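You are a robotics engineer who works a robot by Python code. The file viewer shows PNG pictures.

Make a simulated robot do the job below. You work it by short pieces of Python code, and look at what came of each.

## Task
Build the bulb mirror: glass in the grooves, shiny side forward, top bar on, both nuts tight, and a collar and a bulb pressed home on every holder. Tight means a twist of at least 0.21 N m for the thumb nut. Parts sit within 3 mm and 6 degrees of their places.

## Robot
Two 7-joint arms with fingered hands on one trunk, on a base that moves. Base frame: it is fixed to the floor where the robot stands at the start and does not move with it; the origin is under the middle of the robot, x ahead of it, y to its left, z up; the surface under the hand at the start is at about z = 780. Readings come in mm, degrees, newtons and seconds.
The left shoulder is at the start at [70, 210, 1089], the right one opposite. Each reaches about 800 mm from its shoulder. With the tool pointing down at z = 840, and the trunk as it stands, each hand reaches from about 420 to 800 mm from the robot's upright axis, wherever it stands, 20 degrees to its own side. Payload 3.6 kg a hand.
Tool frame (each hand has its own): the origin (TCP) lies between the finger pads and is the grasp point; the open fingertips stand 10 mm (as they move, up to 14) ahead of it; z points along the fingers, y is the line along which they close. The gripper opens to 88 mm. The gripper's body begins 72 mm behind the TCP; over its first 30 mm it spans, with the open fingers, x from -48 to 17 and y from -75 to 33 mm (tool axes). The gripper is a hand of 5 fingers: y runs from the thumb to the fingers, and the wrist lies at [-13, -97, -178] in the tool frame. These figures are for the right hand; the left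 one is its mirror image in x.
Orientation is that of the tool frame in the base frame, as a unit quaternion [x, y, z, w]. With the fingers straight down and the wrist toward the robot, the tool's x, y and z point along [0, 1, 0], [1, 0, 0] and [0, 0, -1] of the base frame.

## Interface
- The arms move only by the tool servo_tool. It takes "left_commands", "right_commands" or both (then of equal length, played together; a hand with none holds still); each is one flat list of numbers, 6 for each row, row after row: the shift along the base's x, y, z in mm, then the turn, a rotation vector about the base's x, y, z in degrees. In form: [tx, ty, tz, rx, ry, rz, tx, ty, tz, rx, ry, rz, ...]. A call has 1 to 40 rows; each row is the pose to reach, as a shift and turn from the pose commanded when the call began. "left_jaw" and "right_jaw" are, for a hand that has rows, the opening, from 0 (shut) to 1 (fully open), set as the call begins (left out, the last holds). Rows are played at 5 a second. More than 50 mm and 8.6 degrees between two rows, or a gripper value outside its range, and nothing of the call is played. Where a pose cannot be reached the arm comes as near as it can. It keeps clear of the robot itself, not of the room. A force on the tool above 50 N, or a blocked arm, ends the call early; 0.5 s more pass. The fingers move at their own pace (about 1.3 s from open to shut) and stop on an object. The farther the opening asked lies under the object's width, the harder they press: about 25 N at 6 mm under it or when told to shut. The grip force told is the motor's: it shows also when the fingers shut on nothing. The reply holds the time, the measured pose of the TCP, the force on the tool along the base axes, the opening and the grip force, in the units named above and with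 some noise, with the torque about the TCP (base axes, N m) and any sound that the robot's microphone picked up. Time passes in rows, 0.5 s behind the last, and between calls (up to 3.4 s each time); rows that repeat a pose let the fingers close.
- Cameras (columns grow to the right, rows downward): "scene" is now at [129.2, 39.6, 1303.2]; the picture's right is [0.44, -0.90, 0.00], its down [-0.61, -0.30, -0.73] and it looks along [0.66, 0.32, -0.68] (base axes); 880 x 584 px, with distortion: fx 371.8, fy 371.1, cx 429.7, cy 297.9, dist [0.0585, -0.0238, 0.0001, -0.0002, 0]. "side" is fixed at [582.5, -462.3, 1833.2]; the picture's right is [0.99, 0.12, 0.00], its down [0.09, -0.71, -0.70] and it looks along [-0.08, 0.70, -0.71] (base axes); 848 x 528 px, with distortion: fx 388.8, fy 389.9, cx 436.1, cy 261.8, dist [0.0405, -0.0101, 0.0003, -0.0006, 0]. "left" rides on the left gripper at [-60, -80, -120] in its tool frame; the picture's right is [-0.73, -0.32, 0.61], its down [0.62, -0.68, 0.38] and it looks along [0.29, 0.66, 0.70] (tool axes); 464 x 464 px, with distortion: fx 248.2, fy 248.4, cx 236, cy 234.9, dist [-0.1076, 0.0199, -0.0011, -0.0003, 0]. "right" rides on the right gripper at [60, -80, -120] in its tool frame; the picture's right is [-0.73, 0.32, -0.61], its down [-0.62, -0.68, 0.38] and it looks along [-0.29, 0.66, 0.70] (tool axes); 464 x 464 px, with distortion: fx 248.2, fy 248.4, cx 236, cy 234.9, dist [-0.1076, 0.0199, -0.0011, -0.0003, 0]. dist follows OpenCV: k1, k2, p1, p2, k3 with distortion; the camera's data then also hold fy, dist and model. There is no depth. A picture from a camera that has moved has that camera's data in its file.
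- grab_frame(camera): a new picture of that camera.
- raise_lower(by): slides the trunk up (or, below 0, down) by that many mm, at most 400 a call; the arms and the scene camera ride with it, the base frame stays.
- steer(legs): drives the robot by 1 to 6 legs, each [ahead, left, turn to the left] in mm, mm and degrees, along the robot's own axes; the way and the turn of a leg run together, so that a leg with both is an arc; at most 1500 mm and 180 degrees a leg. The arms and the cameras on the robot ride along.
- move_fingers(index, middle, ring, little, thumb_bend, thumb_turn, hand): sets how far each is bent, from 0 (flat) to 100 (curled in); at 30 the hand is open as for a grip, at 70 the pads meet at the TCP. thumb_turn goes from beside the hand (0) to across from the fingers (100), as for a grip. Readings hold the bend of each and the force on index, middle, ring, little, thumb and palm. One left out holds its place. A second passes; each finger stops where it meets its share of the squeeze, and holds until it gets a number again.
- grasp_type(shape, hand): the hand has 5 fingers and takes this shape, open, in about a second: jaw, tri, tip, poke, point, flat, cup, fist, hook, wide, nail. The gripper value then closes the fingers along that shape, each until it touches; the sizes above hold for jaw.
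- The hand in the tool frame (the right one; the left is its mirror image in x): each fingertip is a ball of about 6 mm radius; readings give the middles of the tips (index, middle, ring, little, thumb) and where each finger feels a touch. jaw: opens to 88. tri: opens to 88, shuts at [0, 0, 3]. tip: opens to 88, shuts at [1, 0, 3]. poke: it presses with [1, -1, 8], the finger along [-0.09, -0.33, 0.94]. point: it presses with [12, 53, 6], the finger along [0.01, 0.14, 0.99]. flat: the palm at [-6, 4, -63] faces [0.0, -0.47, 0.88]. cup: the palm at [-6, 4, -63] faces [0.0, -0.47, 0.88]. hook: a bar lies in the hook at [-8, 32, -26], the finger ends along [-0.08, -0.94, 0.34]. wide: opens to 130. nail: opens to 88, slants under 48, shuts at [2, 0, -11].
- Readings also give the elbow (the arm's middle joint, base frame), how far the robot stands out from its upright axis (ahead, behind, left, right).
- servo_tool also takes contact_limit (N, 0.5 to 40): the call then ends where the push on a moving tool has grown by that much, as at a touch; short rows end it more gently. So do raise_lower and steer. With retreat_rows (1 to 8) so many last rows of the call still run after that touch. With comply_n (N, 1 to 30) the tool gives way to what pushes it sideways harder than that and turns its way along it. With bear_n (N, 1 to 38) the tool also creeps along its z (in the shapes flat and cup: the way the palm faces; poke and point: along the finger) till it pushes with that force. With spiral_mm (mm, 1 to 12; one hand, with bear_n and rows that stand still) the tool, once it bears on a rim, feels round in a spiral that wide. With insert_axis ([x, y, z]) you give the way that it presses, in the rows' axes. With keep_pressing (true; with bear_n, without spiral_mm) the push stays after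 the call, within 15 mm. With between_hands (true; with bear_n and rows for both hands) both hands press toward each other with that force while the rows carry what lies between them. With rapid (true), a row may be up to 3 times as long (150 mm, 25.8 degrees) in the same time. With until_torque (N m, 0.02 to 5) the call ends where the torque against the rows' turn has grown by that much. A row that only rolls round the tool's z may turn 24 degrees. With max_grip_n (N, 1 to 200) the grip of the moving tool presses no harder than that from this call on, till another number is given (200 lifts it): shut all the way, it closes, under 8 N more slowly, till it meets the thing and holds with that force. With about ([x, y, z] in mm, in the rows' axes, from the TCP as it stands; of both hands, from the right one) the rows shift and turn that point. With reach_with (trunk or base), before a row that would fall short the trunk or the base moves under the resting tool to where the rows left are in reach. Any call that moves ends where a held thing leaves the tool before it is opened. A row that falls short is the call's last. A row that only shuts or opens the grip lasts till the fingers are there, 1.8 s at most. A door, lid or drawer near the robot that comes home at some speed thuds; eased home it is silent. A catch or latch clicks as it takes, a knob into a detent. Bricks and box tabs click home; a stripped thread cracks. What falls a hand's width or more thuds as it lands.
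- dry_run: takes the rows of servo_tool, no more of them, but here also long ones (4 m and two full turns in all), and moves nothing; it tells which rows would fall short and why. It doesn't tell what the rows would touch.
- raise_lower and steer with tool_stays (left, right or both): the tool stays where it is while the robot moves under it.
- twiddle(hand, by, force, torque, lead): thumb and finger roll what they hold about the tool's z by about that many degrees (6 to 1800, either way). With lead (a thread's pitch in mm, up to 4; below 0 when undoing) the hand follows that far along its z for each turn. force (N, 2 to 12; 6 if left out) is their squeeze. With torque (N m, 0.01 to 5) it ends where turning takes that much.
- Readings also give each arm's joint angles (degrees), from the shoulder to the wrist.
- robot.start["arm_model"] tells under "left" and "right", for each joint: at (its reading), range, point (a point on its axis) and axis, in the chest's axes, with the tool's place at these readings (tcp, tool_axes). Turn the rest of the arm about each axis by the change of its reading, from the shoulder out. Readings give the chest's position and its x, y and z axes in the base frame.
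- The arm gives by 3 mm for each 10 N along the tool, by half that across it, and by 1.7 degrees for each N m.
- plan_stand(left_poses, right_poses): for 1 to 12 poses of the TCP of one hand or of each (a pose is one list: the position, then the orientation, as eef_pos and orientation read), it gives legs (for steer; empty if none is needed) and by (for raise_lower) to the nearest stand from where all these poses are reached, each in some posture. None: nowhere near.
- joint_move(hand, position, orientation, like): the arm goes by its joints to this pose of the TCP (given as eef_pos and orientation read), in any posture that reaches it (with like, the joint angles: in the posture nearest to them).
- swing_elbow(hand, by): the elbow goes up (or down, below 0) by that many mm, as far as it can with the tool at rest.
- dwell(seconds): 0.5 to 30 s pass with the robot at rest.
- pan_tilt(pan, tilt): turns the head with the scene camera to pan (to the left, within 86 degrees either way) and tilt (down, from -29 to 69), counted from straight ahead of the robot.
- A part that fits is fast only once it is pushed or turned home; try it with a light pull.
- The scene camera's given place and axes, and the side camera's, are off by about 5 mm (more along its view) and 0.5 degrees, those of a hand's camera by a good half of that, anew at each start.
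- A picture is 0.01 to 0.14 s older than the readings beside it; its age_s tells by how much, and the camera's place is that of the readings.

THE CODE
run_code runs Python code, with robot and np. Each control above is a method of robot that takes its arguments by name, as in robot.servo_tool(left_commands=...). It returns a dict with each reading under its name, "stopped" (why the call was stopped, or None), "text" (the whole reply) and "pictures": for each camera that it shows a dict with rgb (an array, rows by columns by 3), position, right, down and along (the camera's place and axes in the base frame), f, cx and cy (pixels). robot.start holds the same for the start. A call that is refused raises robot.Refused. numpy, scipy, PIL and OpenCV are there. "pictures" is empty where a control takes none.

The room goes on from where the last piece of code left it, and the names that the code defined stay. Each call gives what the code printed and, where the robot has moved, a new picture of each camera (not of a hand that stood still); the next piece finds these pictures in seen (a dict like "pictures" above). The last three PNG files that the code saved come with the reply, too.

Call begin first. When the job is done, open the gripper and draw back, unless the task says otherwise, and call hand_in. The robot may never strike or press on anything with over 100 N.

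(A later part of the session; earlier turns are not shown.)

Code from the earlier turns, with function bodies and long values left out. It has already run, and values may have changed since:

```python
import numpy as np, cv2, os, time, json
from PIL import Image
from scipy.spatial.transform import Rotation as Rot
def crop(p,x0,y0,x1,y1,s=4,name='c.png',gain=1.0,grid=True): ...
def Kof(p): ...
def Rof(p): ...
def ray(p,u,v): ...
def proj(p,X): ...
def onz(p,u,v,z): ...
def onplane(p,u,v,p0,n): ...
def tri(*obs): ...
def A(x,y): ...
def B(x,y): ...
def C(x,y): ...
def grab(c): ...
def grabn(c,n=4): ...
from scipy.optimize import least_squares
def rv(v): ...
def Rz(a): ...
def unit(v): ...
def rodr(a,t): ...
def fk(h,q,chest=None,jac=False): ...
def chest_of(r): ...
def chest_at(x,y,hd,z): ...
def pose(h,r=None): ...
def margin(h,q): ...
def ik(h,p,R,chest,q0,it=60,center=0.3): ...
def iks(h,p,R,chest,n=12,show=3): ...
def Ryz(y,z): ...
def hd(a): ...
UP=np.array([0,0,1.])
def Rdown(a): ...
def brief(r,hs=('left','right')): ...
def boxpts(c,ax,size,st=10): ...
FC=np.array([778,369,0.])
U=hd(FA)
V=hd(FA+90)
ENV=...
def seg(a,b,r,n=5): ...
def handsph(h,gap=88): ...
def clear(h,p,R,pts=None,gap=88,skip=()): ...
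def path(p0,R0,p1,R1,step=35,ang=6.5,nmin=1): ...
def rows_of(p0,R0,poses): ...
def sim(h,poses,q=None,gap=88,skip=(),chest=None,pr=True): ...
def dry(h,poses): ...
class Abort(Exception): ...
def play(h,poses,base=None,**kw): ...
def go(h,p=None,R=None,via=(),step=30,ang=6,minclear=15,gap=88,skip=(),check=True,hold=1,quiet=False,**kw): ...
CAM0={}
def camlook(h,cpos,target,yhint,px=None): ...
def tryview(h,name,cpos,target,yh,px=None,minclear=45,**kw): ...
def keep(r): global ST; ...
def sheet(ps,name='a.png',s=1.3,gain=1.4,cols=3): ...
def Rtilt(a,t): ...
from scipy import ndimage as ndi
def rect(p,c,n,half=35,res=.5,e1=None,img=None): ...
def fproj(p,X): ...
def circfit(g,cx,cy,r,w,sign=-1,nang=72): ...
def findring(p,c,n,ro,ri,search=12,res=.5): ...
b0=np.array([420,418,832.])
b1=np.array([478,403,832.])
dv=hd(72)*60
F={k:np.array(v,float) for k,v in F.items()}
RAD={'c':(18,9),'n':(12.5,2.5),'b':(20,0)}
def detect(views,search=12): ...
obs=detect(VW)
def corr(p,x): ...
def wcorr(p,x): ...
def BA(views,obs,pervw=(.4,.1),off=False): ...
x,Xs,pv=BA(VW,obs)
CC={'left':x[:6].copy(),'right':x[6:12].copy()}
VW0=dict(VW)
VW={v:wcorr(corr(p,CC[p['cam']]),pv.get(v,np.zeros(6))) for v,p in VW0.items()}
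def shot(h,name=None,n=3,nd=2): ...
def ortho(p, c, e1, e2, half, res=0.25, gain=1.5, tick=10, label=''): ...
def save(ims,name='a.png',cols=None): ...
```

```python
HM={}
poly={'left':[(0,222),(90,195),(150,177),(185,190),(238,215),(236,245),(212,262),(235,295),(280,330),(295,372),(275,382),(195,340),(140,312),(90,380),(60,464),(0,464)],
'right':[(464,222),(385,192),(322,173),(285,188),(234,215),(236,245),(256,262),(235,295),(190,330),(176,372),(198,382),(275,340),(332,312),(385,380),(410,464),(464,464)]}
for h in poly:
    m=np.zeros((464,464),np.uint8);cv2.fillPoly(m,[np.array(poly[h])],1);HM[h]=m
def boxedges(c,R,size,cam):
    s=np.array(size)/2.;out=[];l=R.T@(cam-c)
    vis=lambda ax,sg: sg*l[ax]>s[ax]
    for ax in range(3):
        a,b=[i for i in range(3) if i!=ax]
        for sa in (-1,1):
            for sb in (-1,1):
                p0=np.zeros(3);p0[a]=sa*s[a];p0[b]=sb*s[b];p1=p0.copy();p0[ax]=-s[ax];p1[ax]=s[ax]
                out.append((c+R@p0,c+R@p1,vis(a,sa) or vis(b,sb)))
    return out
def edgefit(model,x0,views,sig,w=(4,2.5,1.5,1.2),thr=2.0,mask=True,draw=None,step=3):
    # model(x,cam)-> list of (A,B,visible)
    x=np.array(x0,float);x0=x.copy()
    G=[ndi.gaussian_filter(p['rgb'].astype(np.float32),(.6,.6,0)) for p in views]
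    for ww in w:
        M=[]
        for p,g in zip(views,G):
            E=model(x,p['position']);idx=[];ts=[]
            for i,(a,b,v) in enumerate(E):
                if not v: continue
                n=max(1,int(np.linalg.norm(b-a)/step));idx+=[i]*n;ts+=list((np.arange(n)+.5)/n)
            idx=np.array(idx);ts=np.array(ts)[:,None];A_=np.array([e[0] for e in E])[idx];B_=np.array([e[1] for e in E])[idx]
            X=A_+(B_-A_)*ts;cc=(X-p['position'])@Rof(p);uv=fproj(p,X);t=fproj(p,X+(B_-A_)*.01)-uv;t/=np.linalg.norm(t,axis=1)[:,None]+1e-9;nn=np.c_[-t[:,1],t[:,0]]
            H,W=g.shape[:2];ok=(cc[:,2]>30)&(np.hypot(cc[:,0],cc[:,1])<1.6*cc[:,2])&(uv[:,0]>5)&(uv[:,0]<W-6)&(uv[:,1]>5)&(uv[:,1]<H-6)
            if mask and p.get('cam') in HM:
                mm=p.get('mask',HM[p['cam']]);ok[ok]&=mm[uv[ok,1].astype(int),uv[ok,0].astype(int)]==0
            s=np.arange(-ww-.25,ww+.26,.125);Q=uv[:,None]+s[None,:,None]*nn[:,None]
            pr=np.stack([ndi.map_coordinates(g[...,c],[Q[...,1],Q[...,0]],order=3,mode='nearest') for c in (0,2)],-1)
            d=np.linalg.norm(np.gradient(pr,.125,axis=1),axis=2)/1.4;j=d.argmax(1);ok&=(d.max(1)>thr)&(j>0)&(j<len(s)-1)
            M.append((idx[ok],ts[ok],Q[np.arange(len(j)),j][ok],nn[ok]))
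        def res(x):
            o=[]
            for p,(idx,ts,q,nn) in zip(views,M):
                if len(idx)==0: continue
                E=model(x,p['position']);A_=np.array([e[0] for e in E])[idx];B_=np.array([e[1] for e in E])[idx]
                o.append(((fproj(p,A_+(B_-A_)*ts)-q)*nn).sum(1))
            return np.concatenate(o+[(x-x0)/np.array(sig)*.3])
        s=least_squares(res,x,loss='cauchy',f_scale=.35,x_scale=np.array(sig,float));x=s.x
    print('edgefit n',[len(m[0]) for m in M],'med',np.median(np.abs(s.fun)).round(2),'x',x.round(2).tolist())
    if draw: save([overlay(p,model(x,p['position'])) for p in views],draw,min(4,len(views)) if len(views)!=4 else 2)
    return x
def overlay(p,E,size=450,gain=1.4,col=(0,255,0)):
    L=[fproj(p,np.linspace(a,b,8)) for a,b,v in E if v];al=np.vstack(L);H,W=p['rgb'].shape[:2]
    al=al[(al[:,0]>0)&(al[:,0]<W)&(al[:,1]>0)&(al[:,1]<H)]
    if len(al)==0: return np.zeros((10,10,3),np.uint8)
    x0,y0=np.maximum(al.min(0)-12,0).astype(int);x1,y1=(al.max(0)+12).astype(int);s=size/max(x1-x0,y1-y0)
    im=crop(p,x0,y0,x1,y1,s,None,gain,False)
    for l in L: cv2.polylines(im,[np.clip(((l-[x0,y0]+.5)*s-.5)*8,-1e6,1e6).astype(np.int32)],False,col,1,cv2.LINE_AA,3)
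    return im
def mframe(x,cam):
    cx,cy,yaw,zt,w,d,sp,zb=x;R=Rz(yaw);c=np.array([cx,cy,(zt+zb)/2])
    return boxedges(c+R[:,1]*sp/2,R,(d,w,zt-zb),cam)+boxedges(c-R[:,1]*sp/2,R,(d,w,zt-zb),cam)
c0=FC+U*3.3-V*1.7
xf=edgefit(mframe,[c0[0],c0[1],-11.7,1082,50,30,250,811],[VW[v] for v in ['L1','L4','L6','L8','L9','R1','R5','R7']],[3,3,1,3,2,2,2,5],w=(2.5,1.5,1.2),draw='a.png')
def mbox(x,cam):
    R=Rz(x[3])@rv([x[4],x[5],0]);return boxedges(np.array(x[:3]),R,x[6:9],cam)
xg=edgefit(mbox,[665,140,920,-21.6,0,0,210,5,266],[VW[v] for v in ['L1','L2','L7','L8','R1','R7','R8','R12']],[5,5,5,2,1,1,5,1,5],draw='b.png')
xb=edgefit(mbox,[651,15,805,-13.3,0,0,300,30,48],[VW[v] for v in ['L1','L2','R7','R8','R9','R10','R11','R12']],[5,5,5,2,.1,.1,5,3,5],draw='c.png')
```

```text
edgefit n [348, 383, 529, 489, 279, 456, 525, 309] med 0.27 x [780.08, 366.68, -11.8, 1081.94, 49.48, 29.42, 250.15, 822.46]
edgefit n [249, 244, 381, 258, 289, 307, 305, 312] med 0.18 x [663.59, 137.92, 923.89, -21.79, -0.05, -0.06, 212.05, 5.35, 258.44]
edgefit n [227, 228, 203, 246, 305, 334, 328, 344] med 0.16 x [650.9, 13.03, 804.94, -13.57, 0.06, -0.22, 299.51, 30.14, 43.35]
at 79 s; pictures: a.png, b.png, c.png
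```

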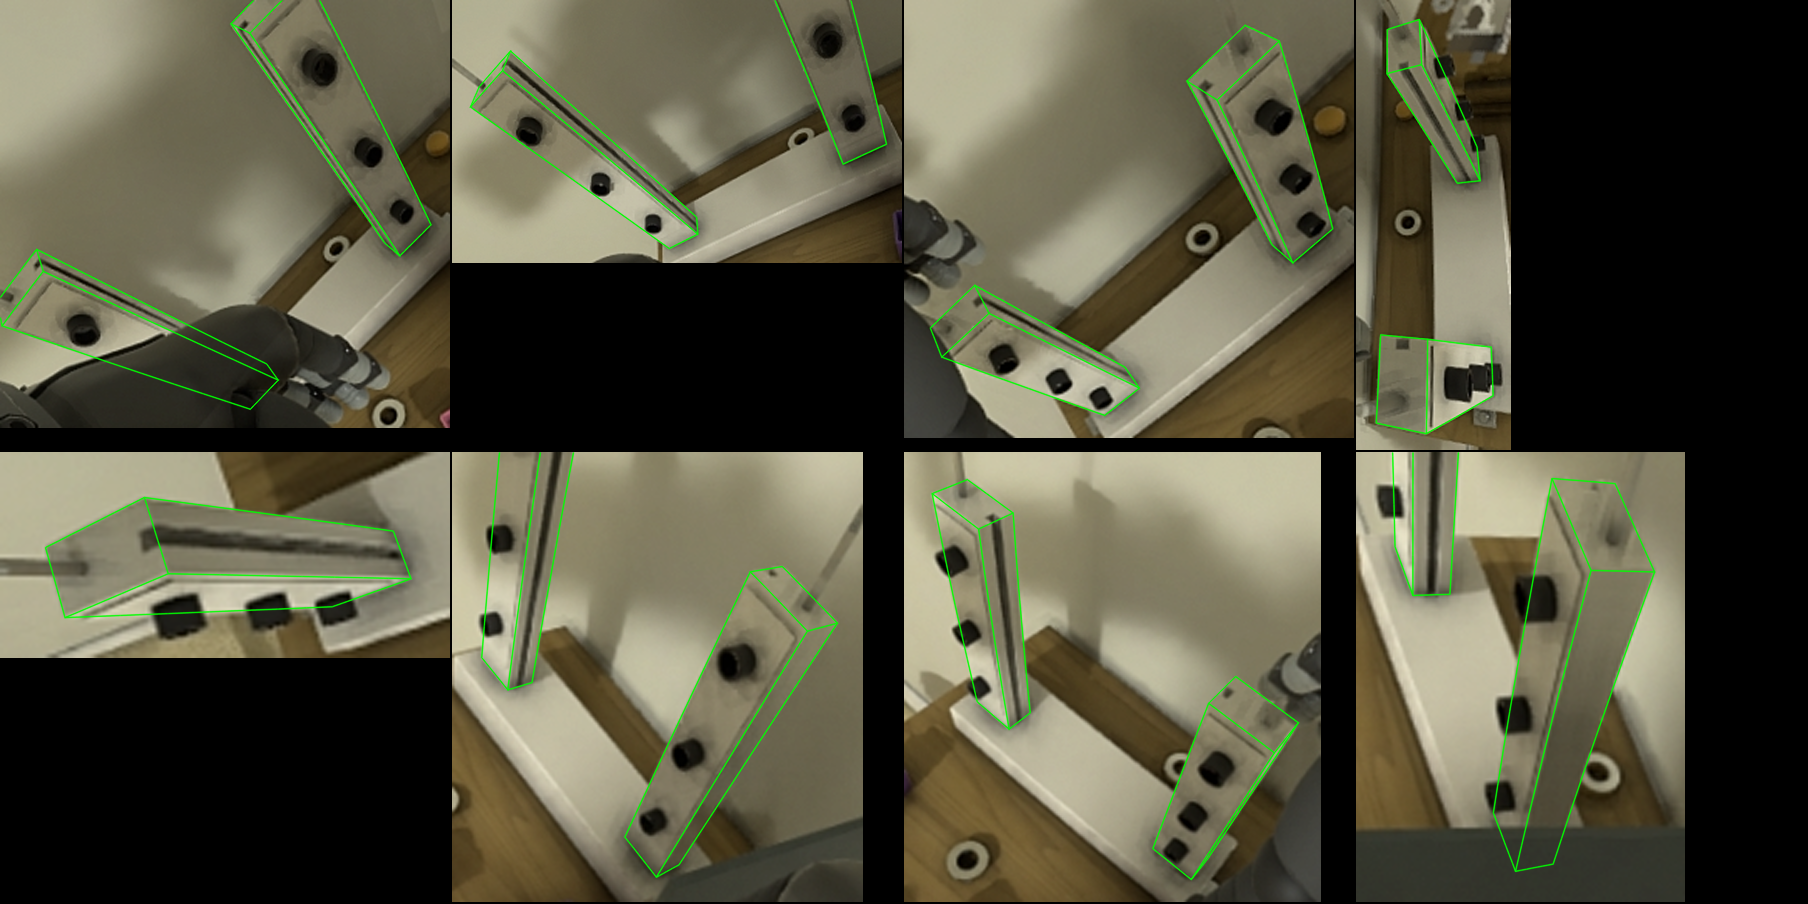

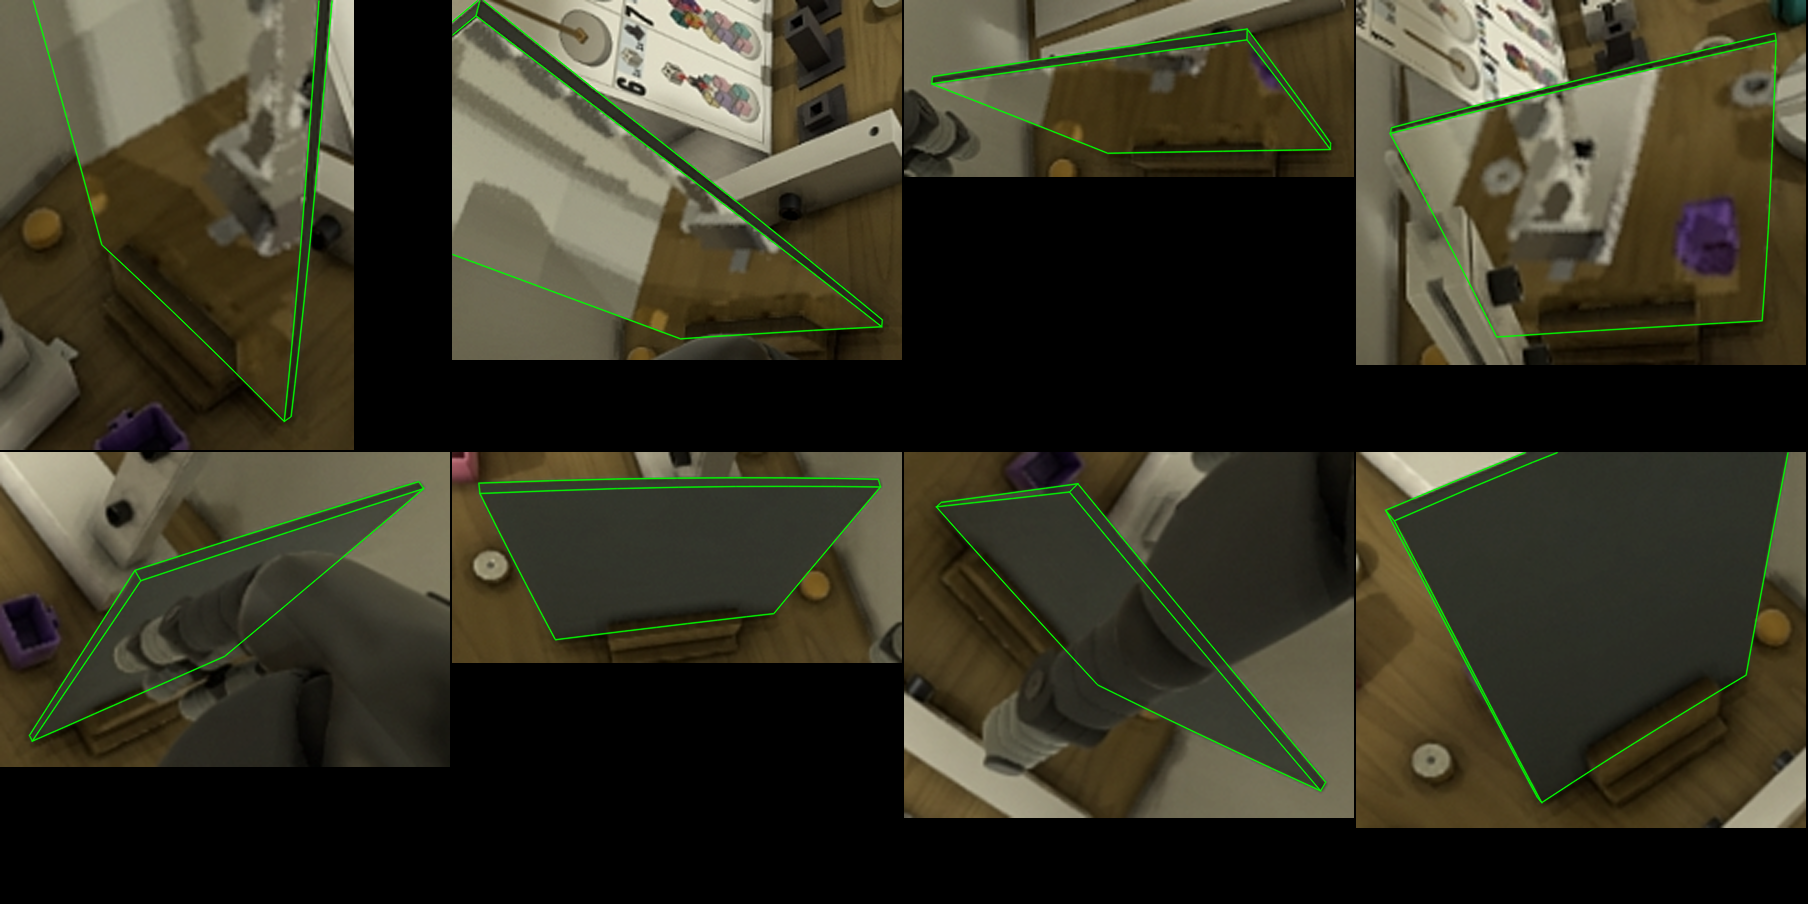

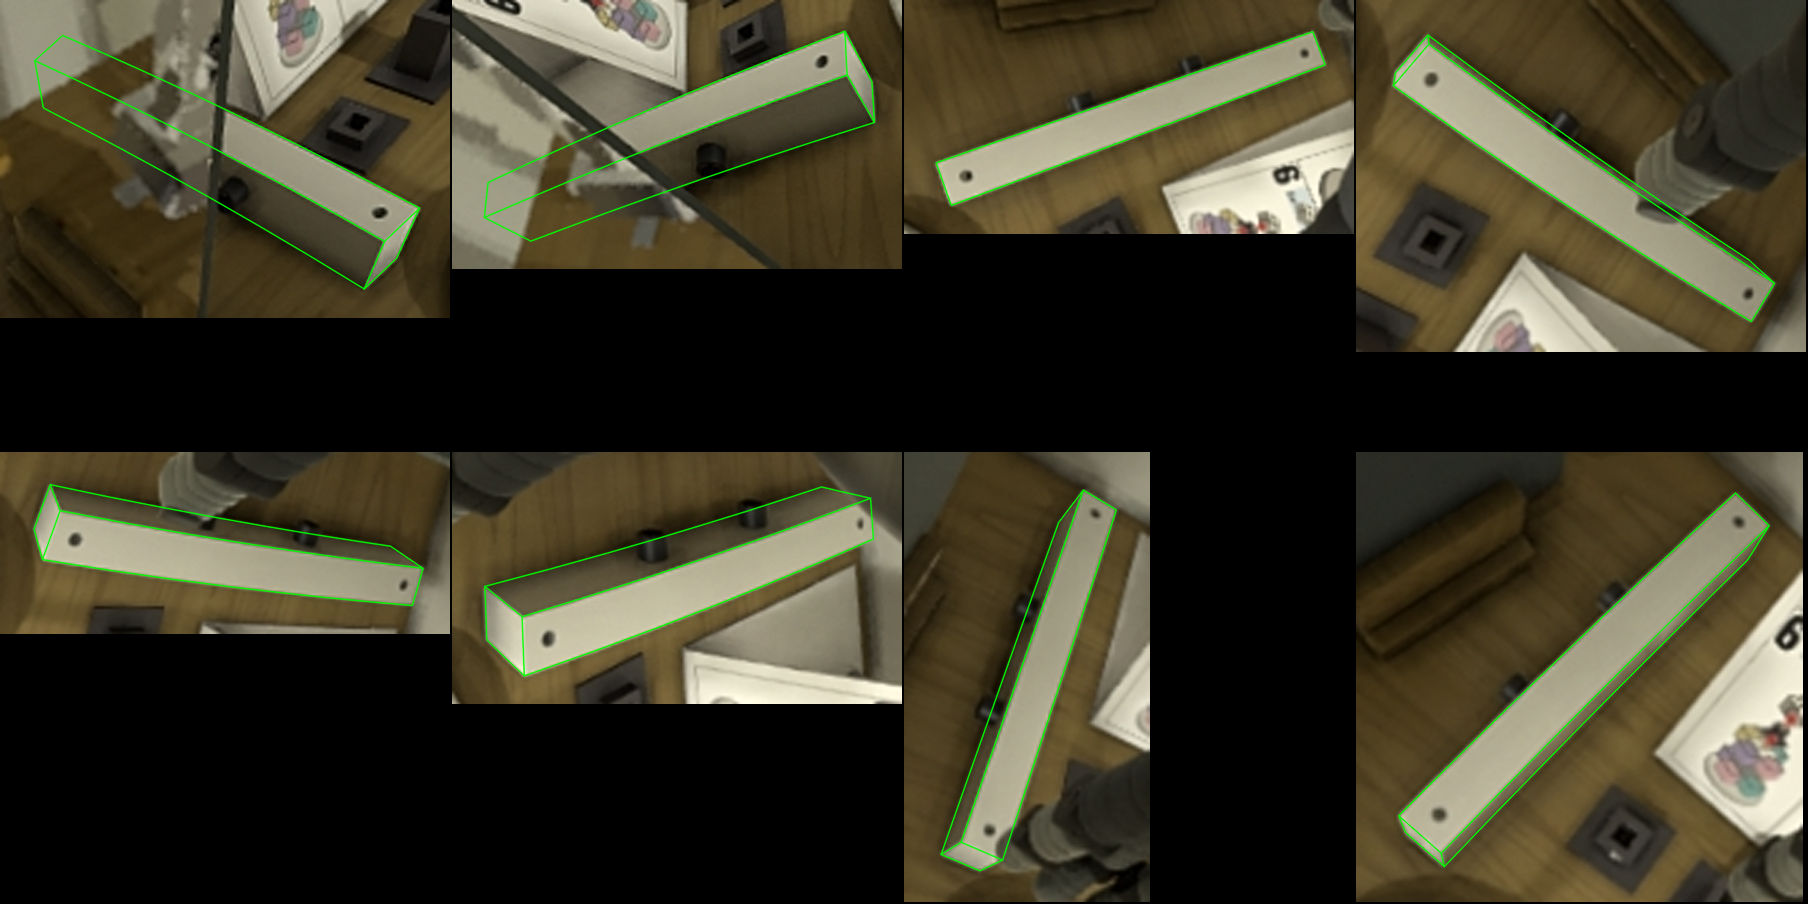

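```python
FA=xf[2];FC=np.array([xf[0],xf[1],0]);U=hd(FA);V=hd(FA+90);ZT=782.
def fr(u,v,z): return FC+U*u+V*v+UP*z
def tofr(X): X=np.array(X)-FC; return np.array([X@U,X@V,X[2]])
print(tofr(F['c7']))
save([ortho(VW[v],fr(60,0,782),-V,-U,(210,110),.5,2.0,20,label=v) for v in ['L8','L9','L7','R5']],'a.png',2)
ims=[]
for v,vv in [('L1',-125),('L4',125),('R10',125),('R1',-125),('L6',-125),('L8',125),('L9',125)]:
    ims.append(ortho(VW[v],fr(-15,vv,952),-V,-UP,(35,140),.3,1.4,10,label=v))
save(ims,'b.png')
```

```text
[ 93.4 -59.3 792.7]
at 79 s; pictures: a.png, b.png
```

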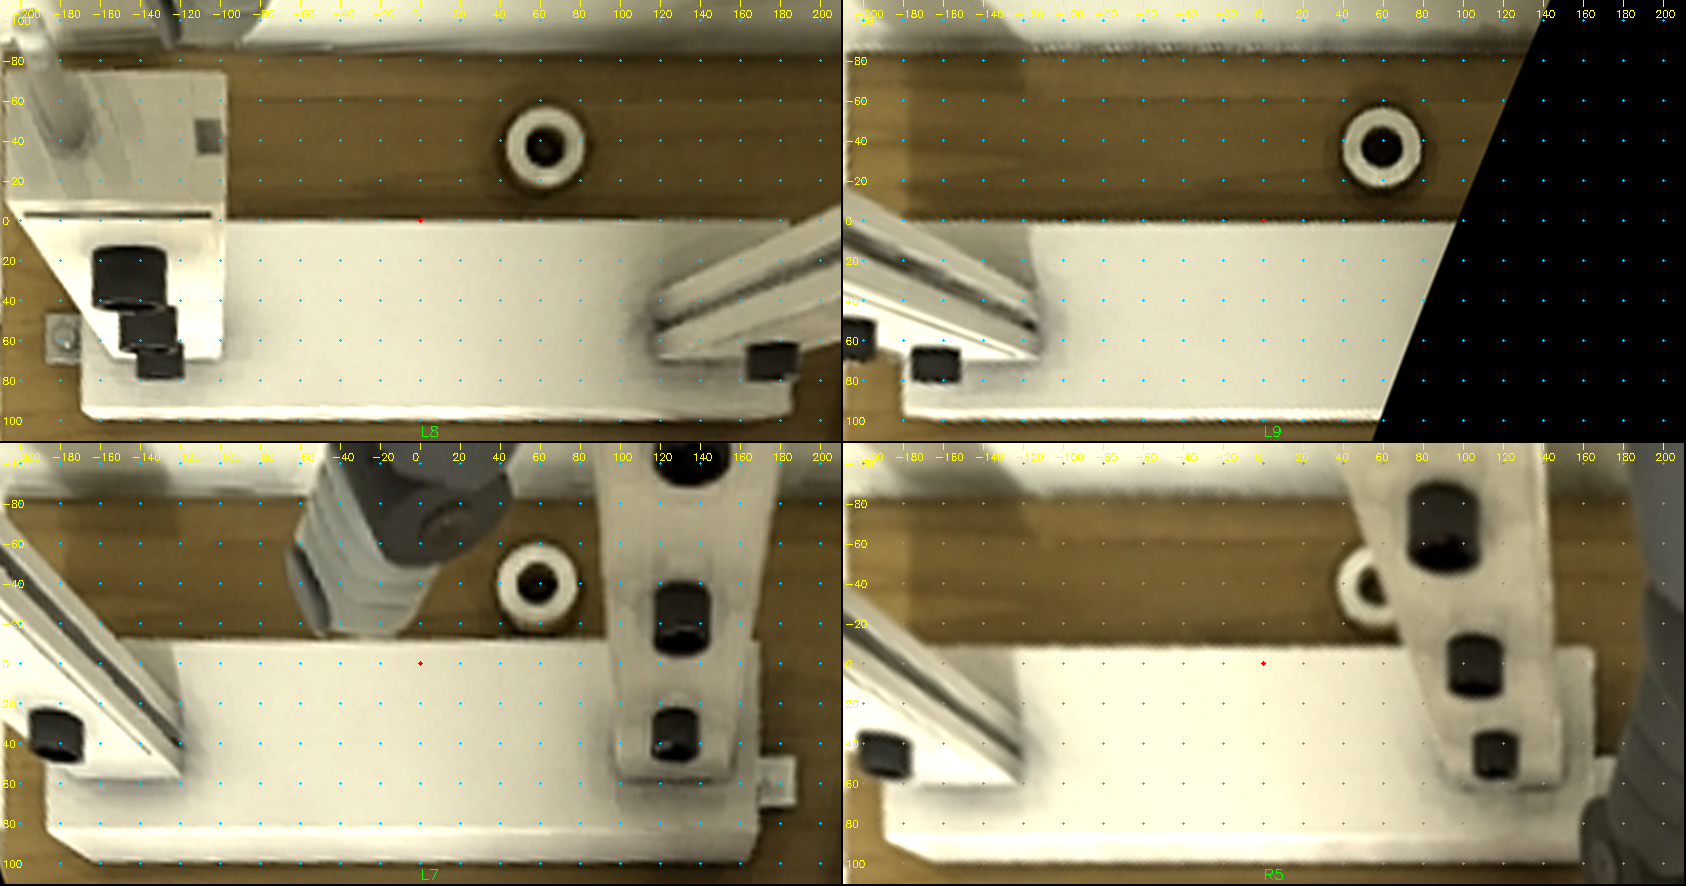

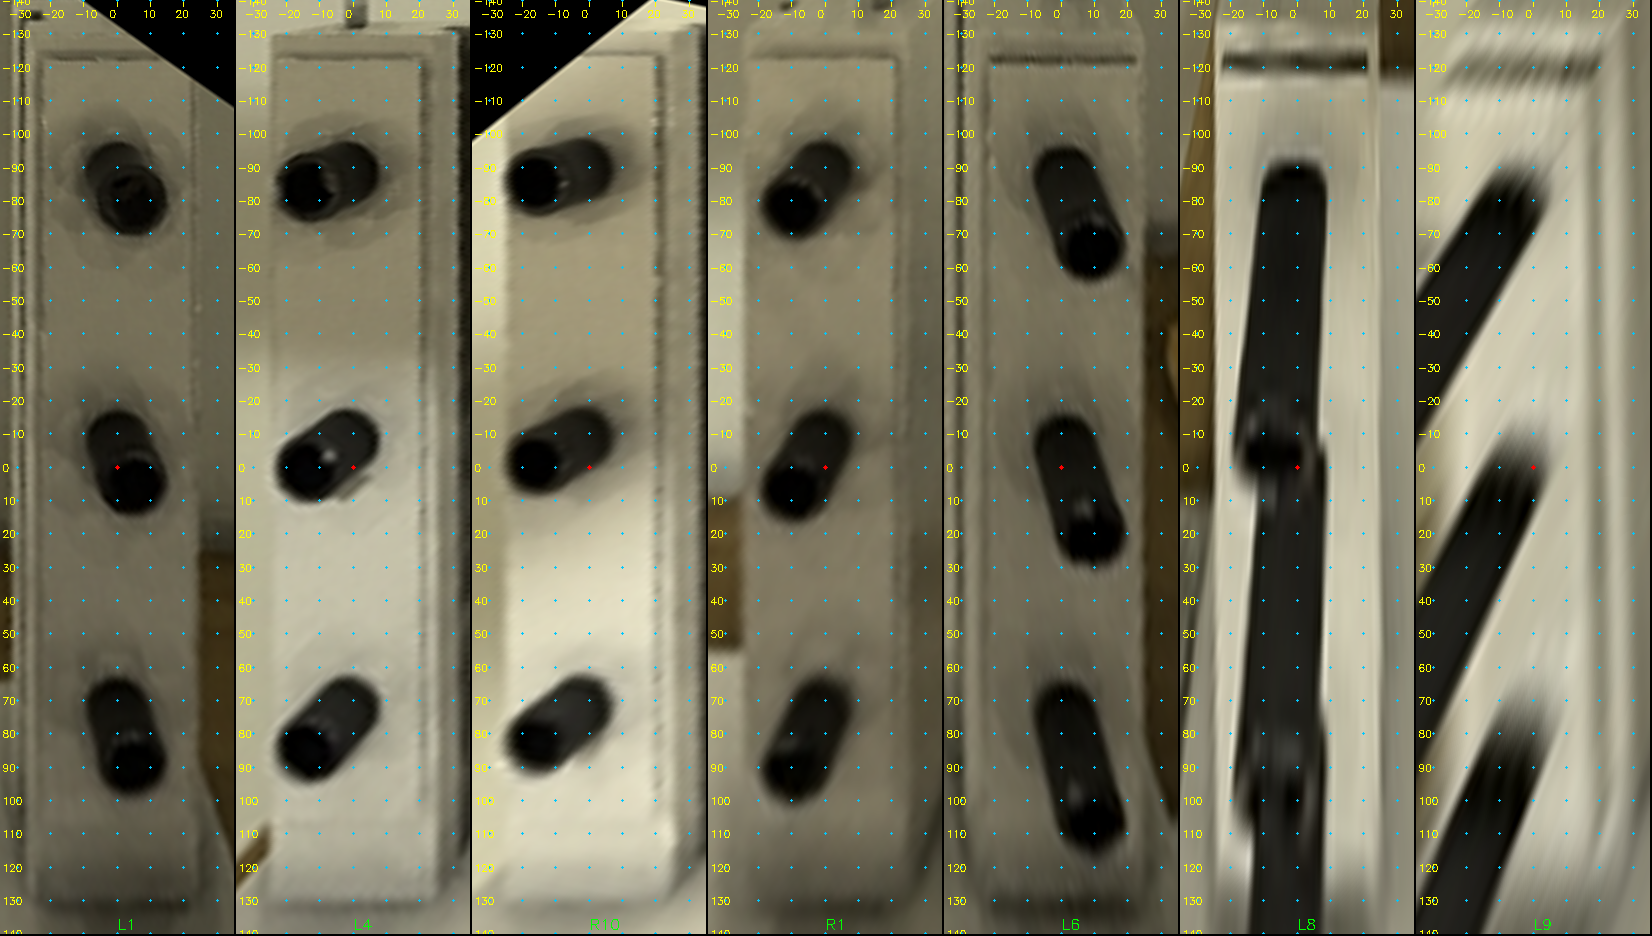

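```python
def circ(c,n,r,k=16,vis=None):
    n=unit(n);e1=unit(np.cross([0,1,0] if abs(n[1])<.9 else [1,0,0],n));e2=np.cross(n,e1);th=np.linspace(0,2*np.pi,k+1);r=r/np.cos(np.pi/k*.8)
    d=np.outer(np.cos(th),e1)+np.outer(np.sin(th),e2);P_=c+r*d
    return [(P_[i],P_[i+1],True if vis is None else bool(vis(unit(d[i]+d[i+1])))) for i in range(k)]
def cyl(a,b,r,cam,base=True,k=16):
    # b is the free end
    n=unit(b-a);w=cam-b;wp=w-n*(w@n);s=unit(np.cross(n,wp))
    E=circ(b,n,r,k,lambda d:(w@n>0) or d@wp>r)+circ(a,n,r,k,lambda d:base and d@wp>r)
    return E+[(a+s*r,b+s*r,True),(a-s*r,b-s*r,True)]
def mhold(x,cam):
    uf,ue,r,v0,vs,z0,dz=x;E=[]
    for sg in (1,-1):
        for i in range(3): E+=cyl(fr(uf,v0+sg*vs,z0+i*dz),fr(ue,v0+sg*vs,z0+i*dz),r,cam)
    return E
xh=edgefit(mhold,[-16,-31,9.3,0,125,881,80],[VW[v] for v in ['L1','L4','L6','L8','L9','R1','R5','R10']],[2,2,1,2,1,3,1],w=(2,1.5,1.2),draw='a.png',step=2)
def mstud(x,cam):
    u,v0,vs,zt,r=x
    return cyl(fr(u,v0+vs,1082),fr(u,v0+vs,zt),r,cam,False,8)+cyl(fr(u,v0-vs,1082),fr(u,v0-vs,zt),r,cam,False,8)
xs=edgefit(mstud,[0,0,135,1139,2.8],[VW[v] for v in ['L6','L8','L9','R1','R5','R8']],[2,2,1,3,1],w=(2,1.5,1.2),draw='b.png',step=2,thr=1.5)
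save([crop(VW[v],a-25,b-25,a+25,b+25,7,None,1.4) for v,a,b in [('R8',305,133),('R9',273,65),('L1',100,385),('L6',197,405),('L9',239,268)]],'c.png')
```

```text
edgefit n [130, 165, 202, 194, 103, 164, 197, 107] med 0.19 x [-16.92, -30.58, 9.6, 0.23, 125.07, 881.37, 79.93]
edgefit n [46, 82, 62, 61, 55, 63] med 0.18 x [0.07, 0.17, 135.17, 1139.26, 2.92]
at 79 s; pictures: a.png, b.png, c.png
```

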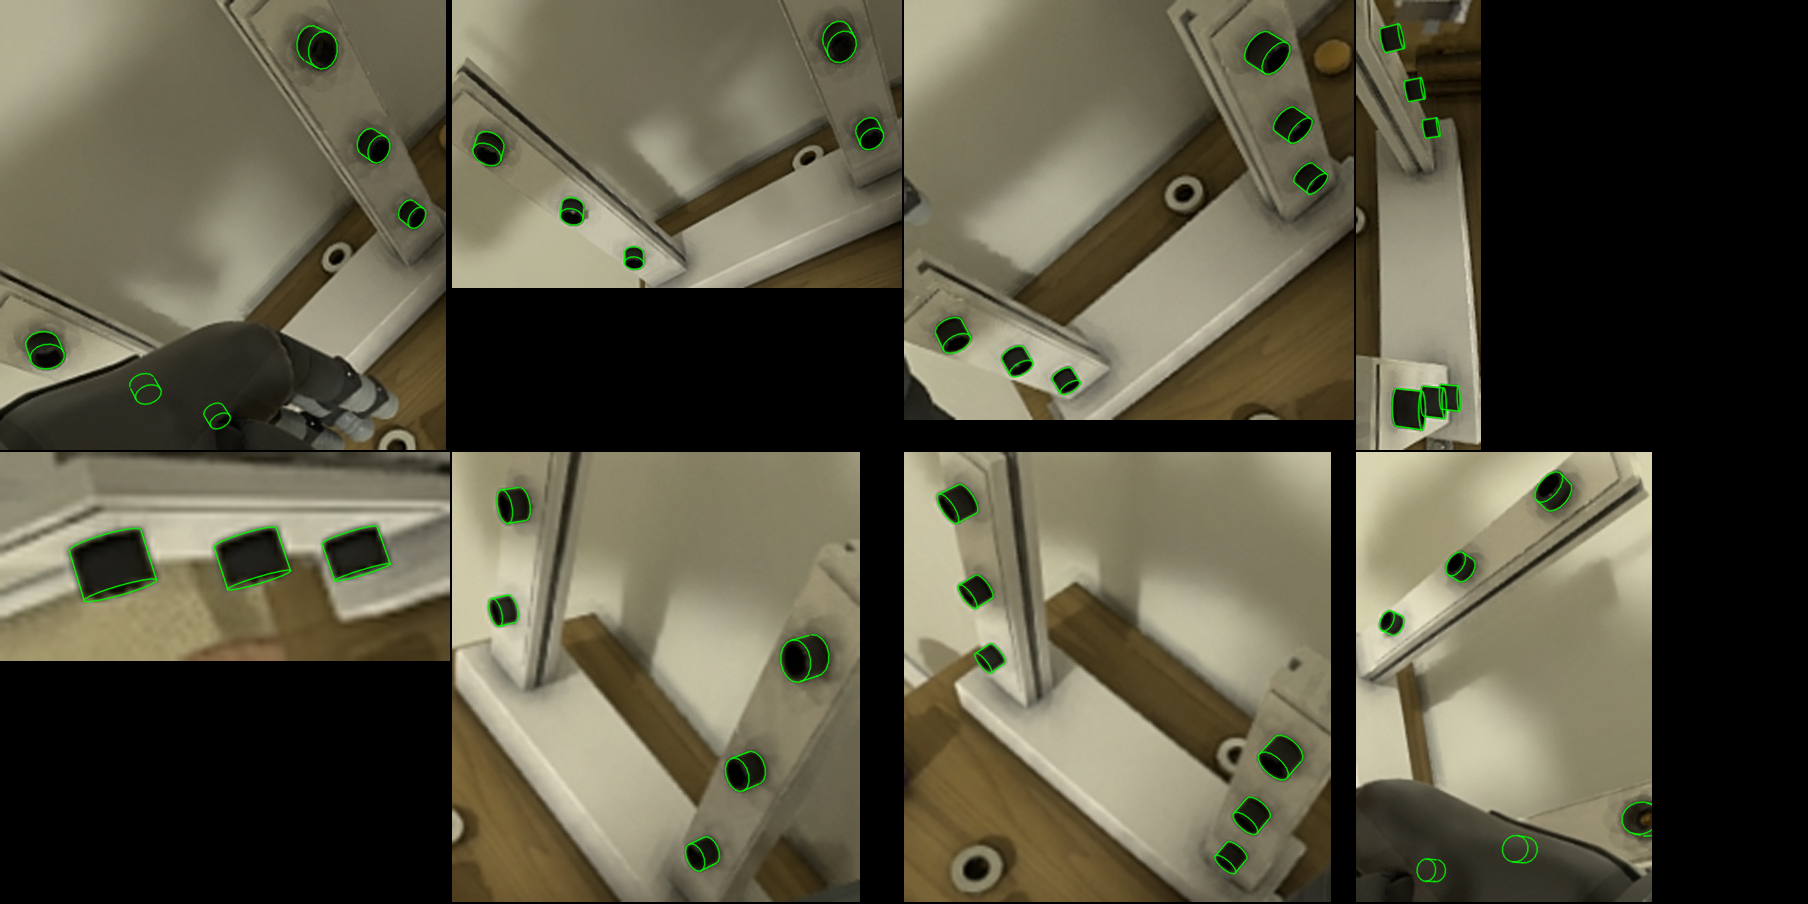

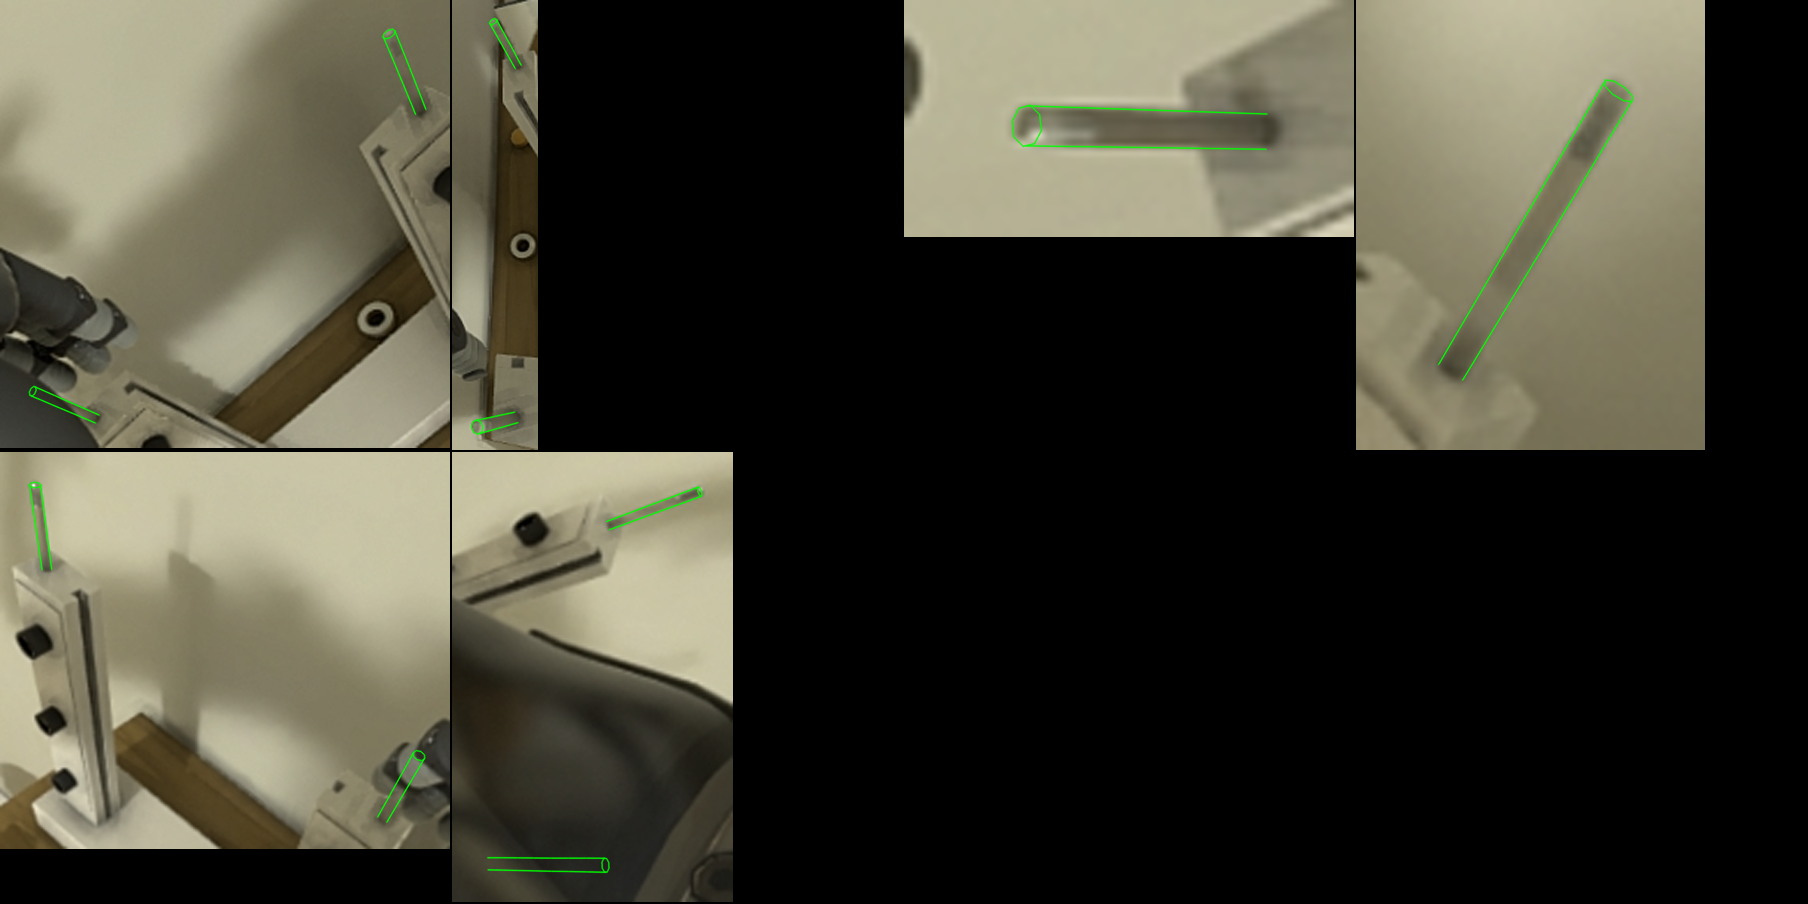

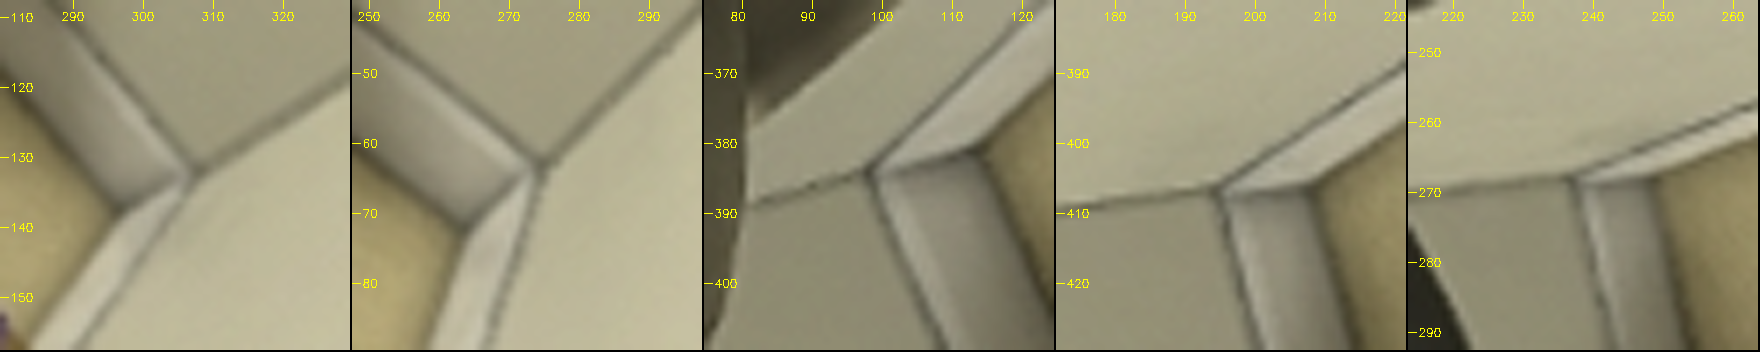

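```python
X,e=tri((VW['R8'],307.6,132.5),(VW['R9'],274.8,63.2),(VW['L1'],97.7,384.2),(VW['L6'],194.6,406.5),(VW['L9'],236.8,267.8));print(X,e,tofr(X))
# baseboard top line at the right end
for v,uv in [('R9',(267.5,88)),('L1',(122,361)),('L6',(221,389.3))]: print(tofr(onz(VW[v],*uv,X[2])))
ENV.update({'postL':boxpts(fr(-1,125,952),FA,(32,50,260),6),'postR':boxpts(fr(-1,-125,952),FA,(32,50,260),6),
'studL':boxpts(fr(0,135,1110),FA,(6,6,58),5),'studR':boxpts(fr(0,-135,1110),FA,(6,6,58),5),
'hold':np.vstack([boxpts(fr(-24,s*125,z),FA,(14,19,19),6) for s in (1,-1) for z in (881,961,1041)]),
'fbase':boxpts(fr(5,0,802),FA,(92,330,40),6),'glass':boxpts(xg[:3],xg[3],(212,6,258),8),'bar':boxpts(xb[:3],xb[3],(300,30,44),6),
'wall':boxpts(fr(tofr(X)[0]+1,-100,1200),FA,(2,1400,900),12),'tray':boxpts([481,499.5,813],-16,(120,240,64))})
for sh in ('tri','tip','nail'):
    r=keep(robot.grasp_type(shape=sh,hand='left'));print(sh,r['left_fingertips'],r['left_bend'])
    for j in (.6,.4):
        r=keep(robot.servo_tool(left_commands=[0]*6*3,left_jaw=j));print(j,r['left_finger_gap'],r['left_fingertips'],r['left_bend'])
    VW['sh_'+sh]=r['pictures']['left']
sheet([VW['sh_'+s] for s in ('tri','tip','nail')])
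```

```text
[1186.3 1569.5   87. ] [1.2 3.7 1.6 3.2 1.2] [ 151.6 1260.5   87. ]
[ 154.4 1042.6   87. ]
[ 152.8 1026.5   87. ]
[ 153.5 1016.7   87. ]
tri [[-7.0, 49.3, 1.8], [7.3, 49.5, 3.0], [21.2, -4.5, -44.4], [31.9, -6.8, -47.3], [0.3, -50.3, 0.7]] [31.0, 30.0, 93.0, 92.0, 30.0, 97.0]
0.6 52.3 [[-7.0, 31.8, 4.2], [7.5, 31.9, 3.1], [21.2, -6.4, -45.4], [30.1, -7.2, -51.7], [0.2, -33.6, 2.9]] [46.0, 47.0, 95.0, 96.0, 47.0, 99.0]
0.4 35.1 [[-7.6, 22.4, 3.5], [6.7, 24.0, 2.8], [21.2, -6.4, -45.4], [30.1, -7.2, -51.7], [0.0, -24.0, 1.9]] [54.0, 54.0, 95.0, 96.0, 54.0, 100.0]
Traceback (most recent call last):
  File "code19", line 14, in <module>
    VW['sh_'+sh]=r['pictures']['left']
                 ~~~~~~~~~~~~~^^^^^^^^
KeyError: 'left'
at 82 s; pictures: scene, left, side
```

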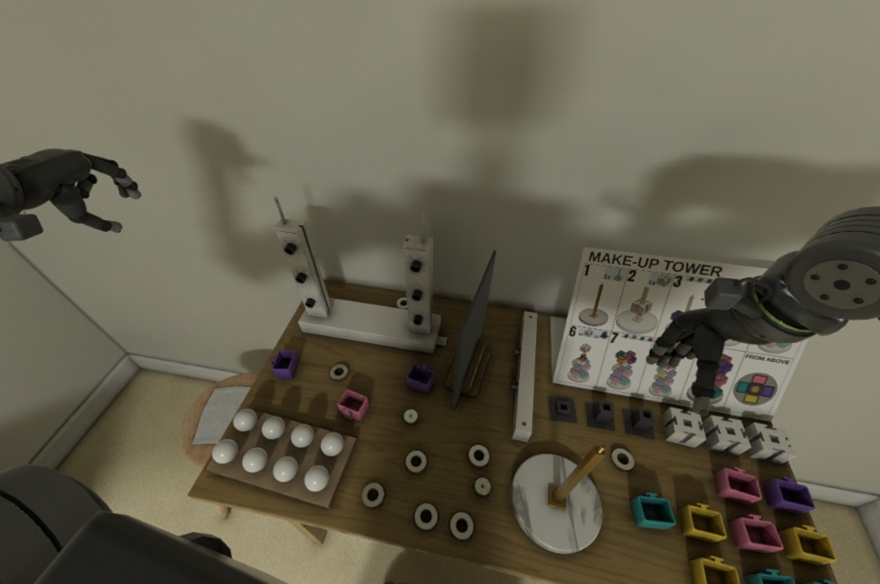

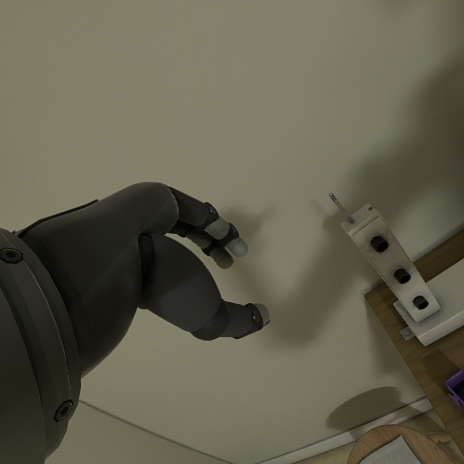

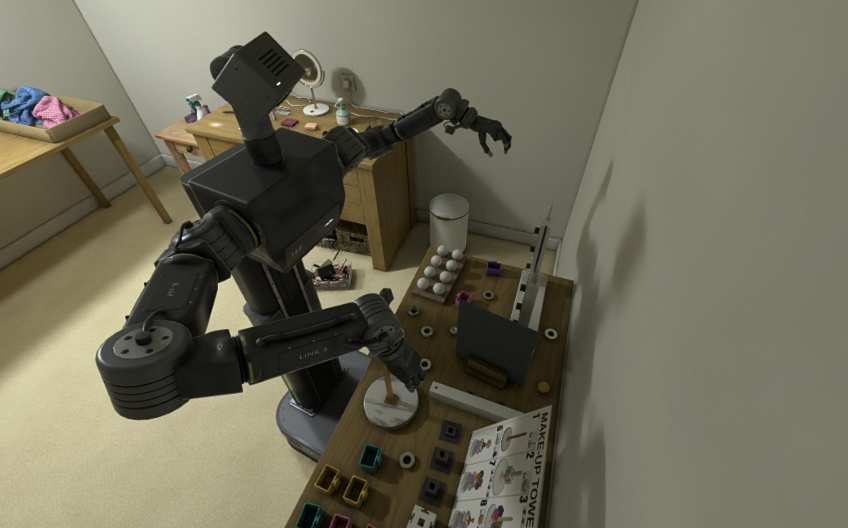

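```python
def frch(u,v,hdg,z):
    p=fr(u,v,z);return p,Rz(FA+hdg)
c7=F['c7'].copy();c7[2]=ZT+10
res=[]
for st in [(-560,-200,0,1150),(-560,-200,0,1250),(-580,-200,-10,1150),(-560,-260,0,1200),(-540,-200,0,1200),(-600,-200,-15,1120)]:
    ch=frch(*st)
    for a in (0,-15,-30,-45):
        R=Rdown(FA+a)
        q,e,pts=ik('left',c7,R,ch,[60,40,-60,50,50,-50,30])
        cl=clear('left',c7,R,pts,50,skip=('table',));s=sorted(cl.items(),key=lambda kv:kv[1])[:4]
        print(st,a,'err %.0f m %.0f'%(e,margin('left',q).min()),q.round(0),tofr(pts[3]).round(0),[(k,round(v)) for k,v in s])
```

```text
(-560, -200, 0, 1150) 0 err 0 m 27 [ 66.  28. -83.  70.  41. -54.  56.] [-230.  125. 1038.] [('postR', -24), ('fbase', -1), ('wall', 9), ('hold', 10)]
(-560, -200, 0, 1150) -15 err 0 m 33 [ 62.  29. -76.  68.  49. -48.  31.] [-239.  133. 1027.] [('postR', -21), ('fbase', 0), ('wall', 2), ('hold', 11)]
(-560, -200, 0, 1150) -30 err 0 m 36 [ 61.  29. -73.  64.  64. -45.   4.] [-240.  132. 1024.] [('wall', -2), ('fbase', 4), ('postR', 5), ('postL', 19)]
(-560, -200, 0, 1150) -45 err 0 m 34 [ 62.  27. -70.  56.  81. -47. -25.] [-234.  122. 1026.] [('wall', -3), ('postL', 3), ('fbase', 9), ('hold', 15)]
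(-560, -200, 0, 1250) 0 err 0 m 38 [ 52.  17. -70.  50.  30. -43.  47.] [-249.   75. 1073.] [('postR', -24), ('fbase', -1), ('wall', 9), ('hold', 10)]
(-560, -200, 0, 1250) -15 err 0 m 42 [ 52.  19. -68.  48.  45. -36.  20.] [-250.   82. 1075.] [('postR', -21), ('fbase', 0), ('wall', 2), ('hold', 11)]
(-560, -200, 0, 1250) -30 err 0 m 39 [ 53.  17. -65.  41.  67. -35. -14.] [-245.   76. 1079.] [('wall', -2), ('fbase', 4), ('postR', 5), ('hold', 29)]
(-560, -200, 0, 1250) -45 err 0 m 24 [ 55.  11. -57.  26.  84. -41. -52.] [-232.   45. 1089.] [('wall', -3), ('fbase', 9), ('postL', 23), ('postR', 32)]
(-580, -200, -10, 1150) 0 err 0 m 27 [ 63.  41. -80.  76.  41. -54.  59.] [-223.  132. 1043.] [('postR', -24), ('fbase', -1), ('wall', 9), ('hold', 10)]
(-580, -200, -10, 1150) -15 err 0 m 34 [ 59.  42. -73.  74.  49. -47.  34.] [-233.  140. 1032.] [('postR', -21), ('fbase', 0), ('wall', 2), ('hold', 11)]
(-580, -200, -10, 1150) -30 err 0 m 37 [ 57.  42. -68.  69.  65. -44.   7.] [-235.  140. 1028.] [('wall', -2), ('fbase', 4), ('postR', 5), ('postL', 16)]
(-580, -200, -10, 1150) -45 err 0 m 35 [ 58.  40. -66.  62.  82. -46. -23.] [-230.  131. 1028.] [('wall', -3), ('postL', 0), ('fbase', 9), ('hold', 11)]
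(-560, -260, 0, 1200) 0 err 0 m 34 [ 55.  30. -72.  63.  38. -47.  44.] [-256.   77. 1050.] [('postR', -24), ('fbase', -1), ('wall', 9), ('hold', 10)]
(-560, -260, 0, 1200) -15 err 0 m 40 [ 54.  30. -68.  60.  52. -41.  17.] [-259.   81. 1048.] [('postR', -21), ('fbase', 0), ('wall', 2), ('hold', 11)]
(-560, -260, 0, 1200) -30 err 0 m 40 [ 55.  29. -65.  54.  71. -41. -14.] [-256.   76. 1049.] [('wall', -2), ('fbase', 4), ('postR', 5), ('hold', 29)]
(-560, -260, 0, 1200) -45 err 0 m 34 [ 56.  25. -61.  43.  87. -47. -45.] [-244.   57. 1053.] [('wall', -3), ('fbase', 9), ('postL', 21), ('postR', 32)]
(-540, -200, 0, 1200) 0 err 0 m 29 [ 57.  27. -78.  69.  33. -52.  56.] [-228.  122. 1050.] [('postR', -24), ('fbase', -1), ('wall', 9), ('hold', 10)]
(-540, -200, 0, 1200) -15 err 0 m 36 [ 55.  28. -72.  68.  42. -45.  32.] [-236.  130. 1044.] [('postR', -21), ('fbase', 0), ('wall', 2), ('hold', 11)]
(-540, -200, 0, 1200) -30 err 0 m 40 [ 54.  28. -70.  63.  59. -41.   4.] [-236.  130. 1045.] [('wall', -2), ('fbase', 4), ('postR', 5), ('postL', 19)]
(-540, -200, 0, 1200) -45 err 0 m 38 [ 55.  26. -68.  56.  78. -43. -27.] [-229.  120. 1047.] [('wall', -3), ('postL', 3), ('fbase', 9), ('hold', 17)]
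(-600, -200, -15, 1120) 0 err 0 m 27 [ 67.  48. -82.  78.  45. -54.  58.] [-224.  133. 1037.] [('postR', -24), ('fbase', -1), ('wall', 9), ('hold', 10)]
(-600, -200, -15, 1120) -15 err 0 m 33 [ 62.  50. -73.  76.  54. -48.  34.] [-234.  141. 1024.] [('postR', -21), ('fbase', 0), ('wall', 2), ('hold', 11)]
(-600, -200, -15, 1120) -30 err 0 m 36 [ 60.  49. -68.  72.  68. -45.   7.] [-236.  141. 1019.] [('wall', -2), ('fbase', 4), ('postR', 5), ('postL', 16)]
(-600, -200, -15, 1120) -45 err 0 m 34 [ 60.  48. -66.  64.  85. -47. -22.] [-231.  133. 1018.] [('wall', -3), ('postL', -1), ('fbase', 9), ('hold', 10)]
at 82 s; pictures: none, as the robot has not moved
```

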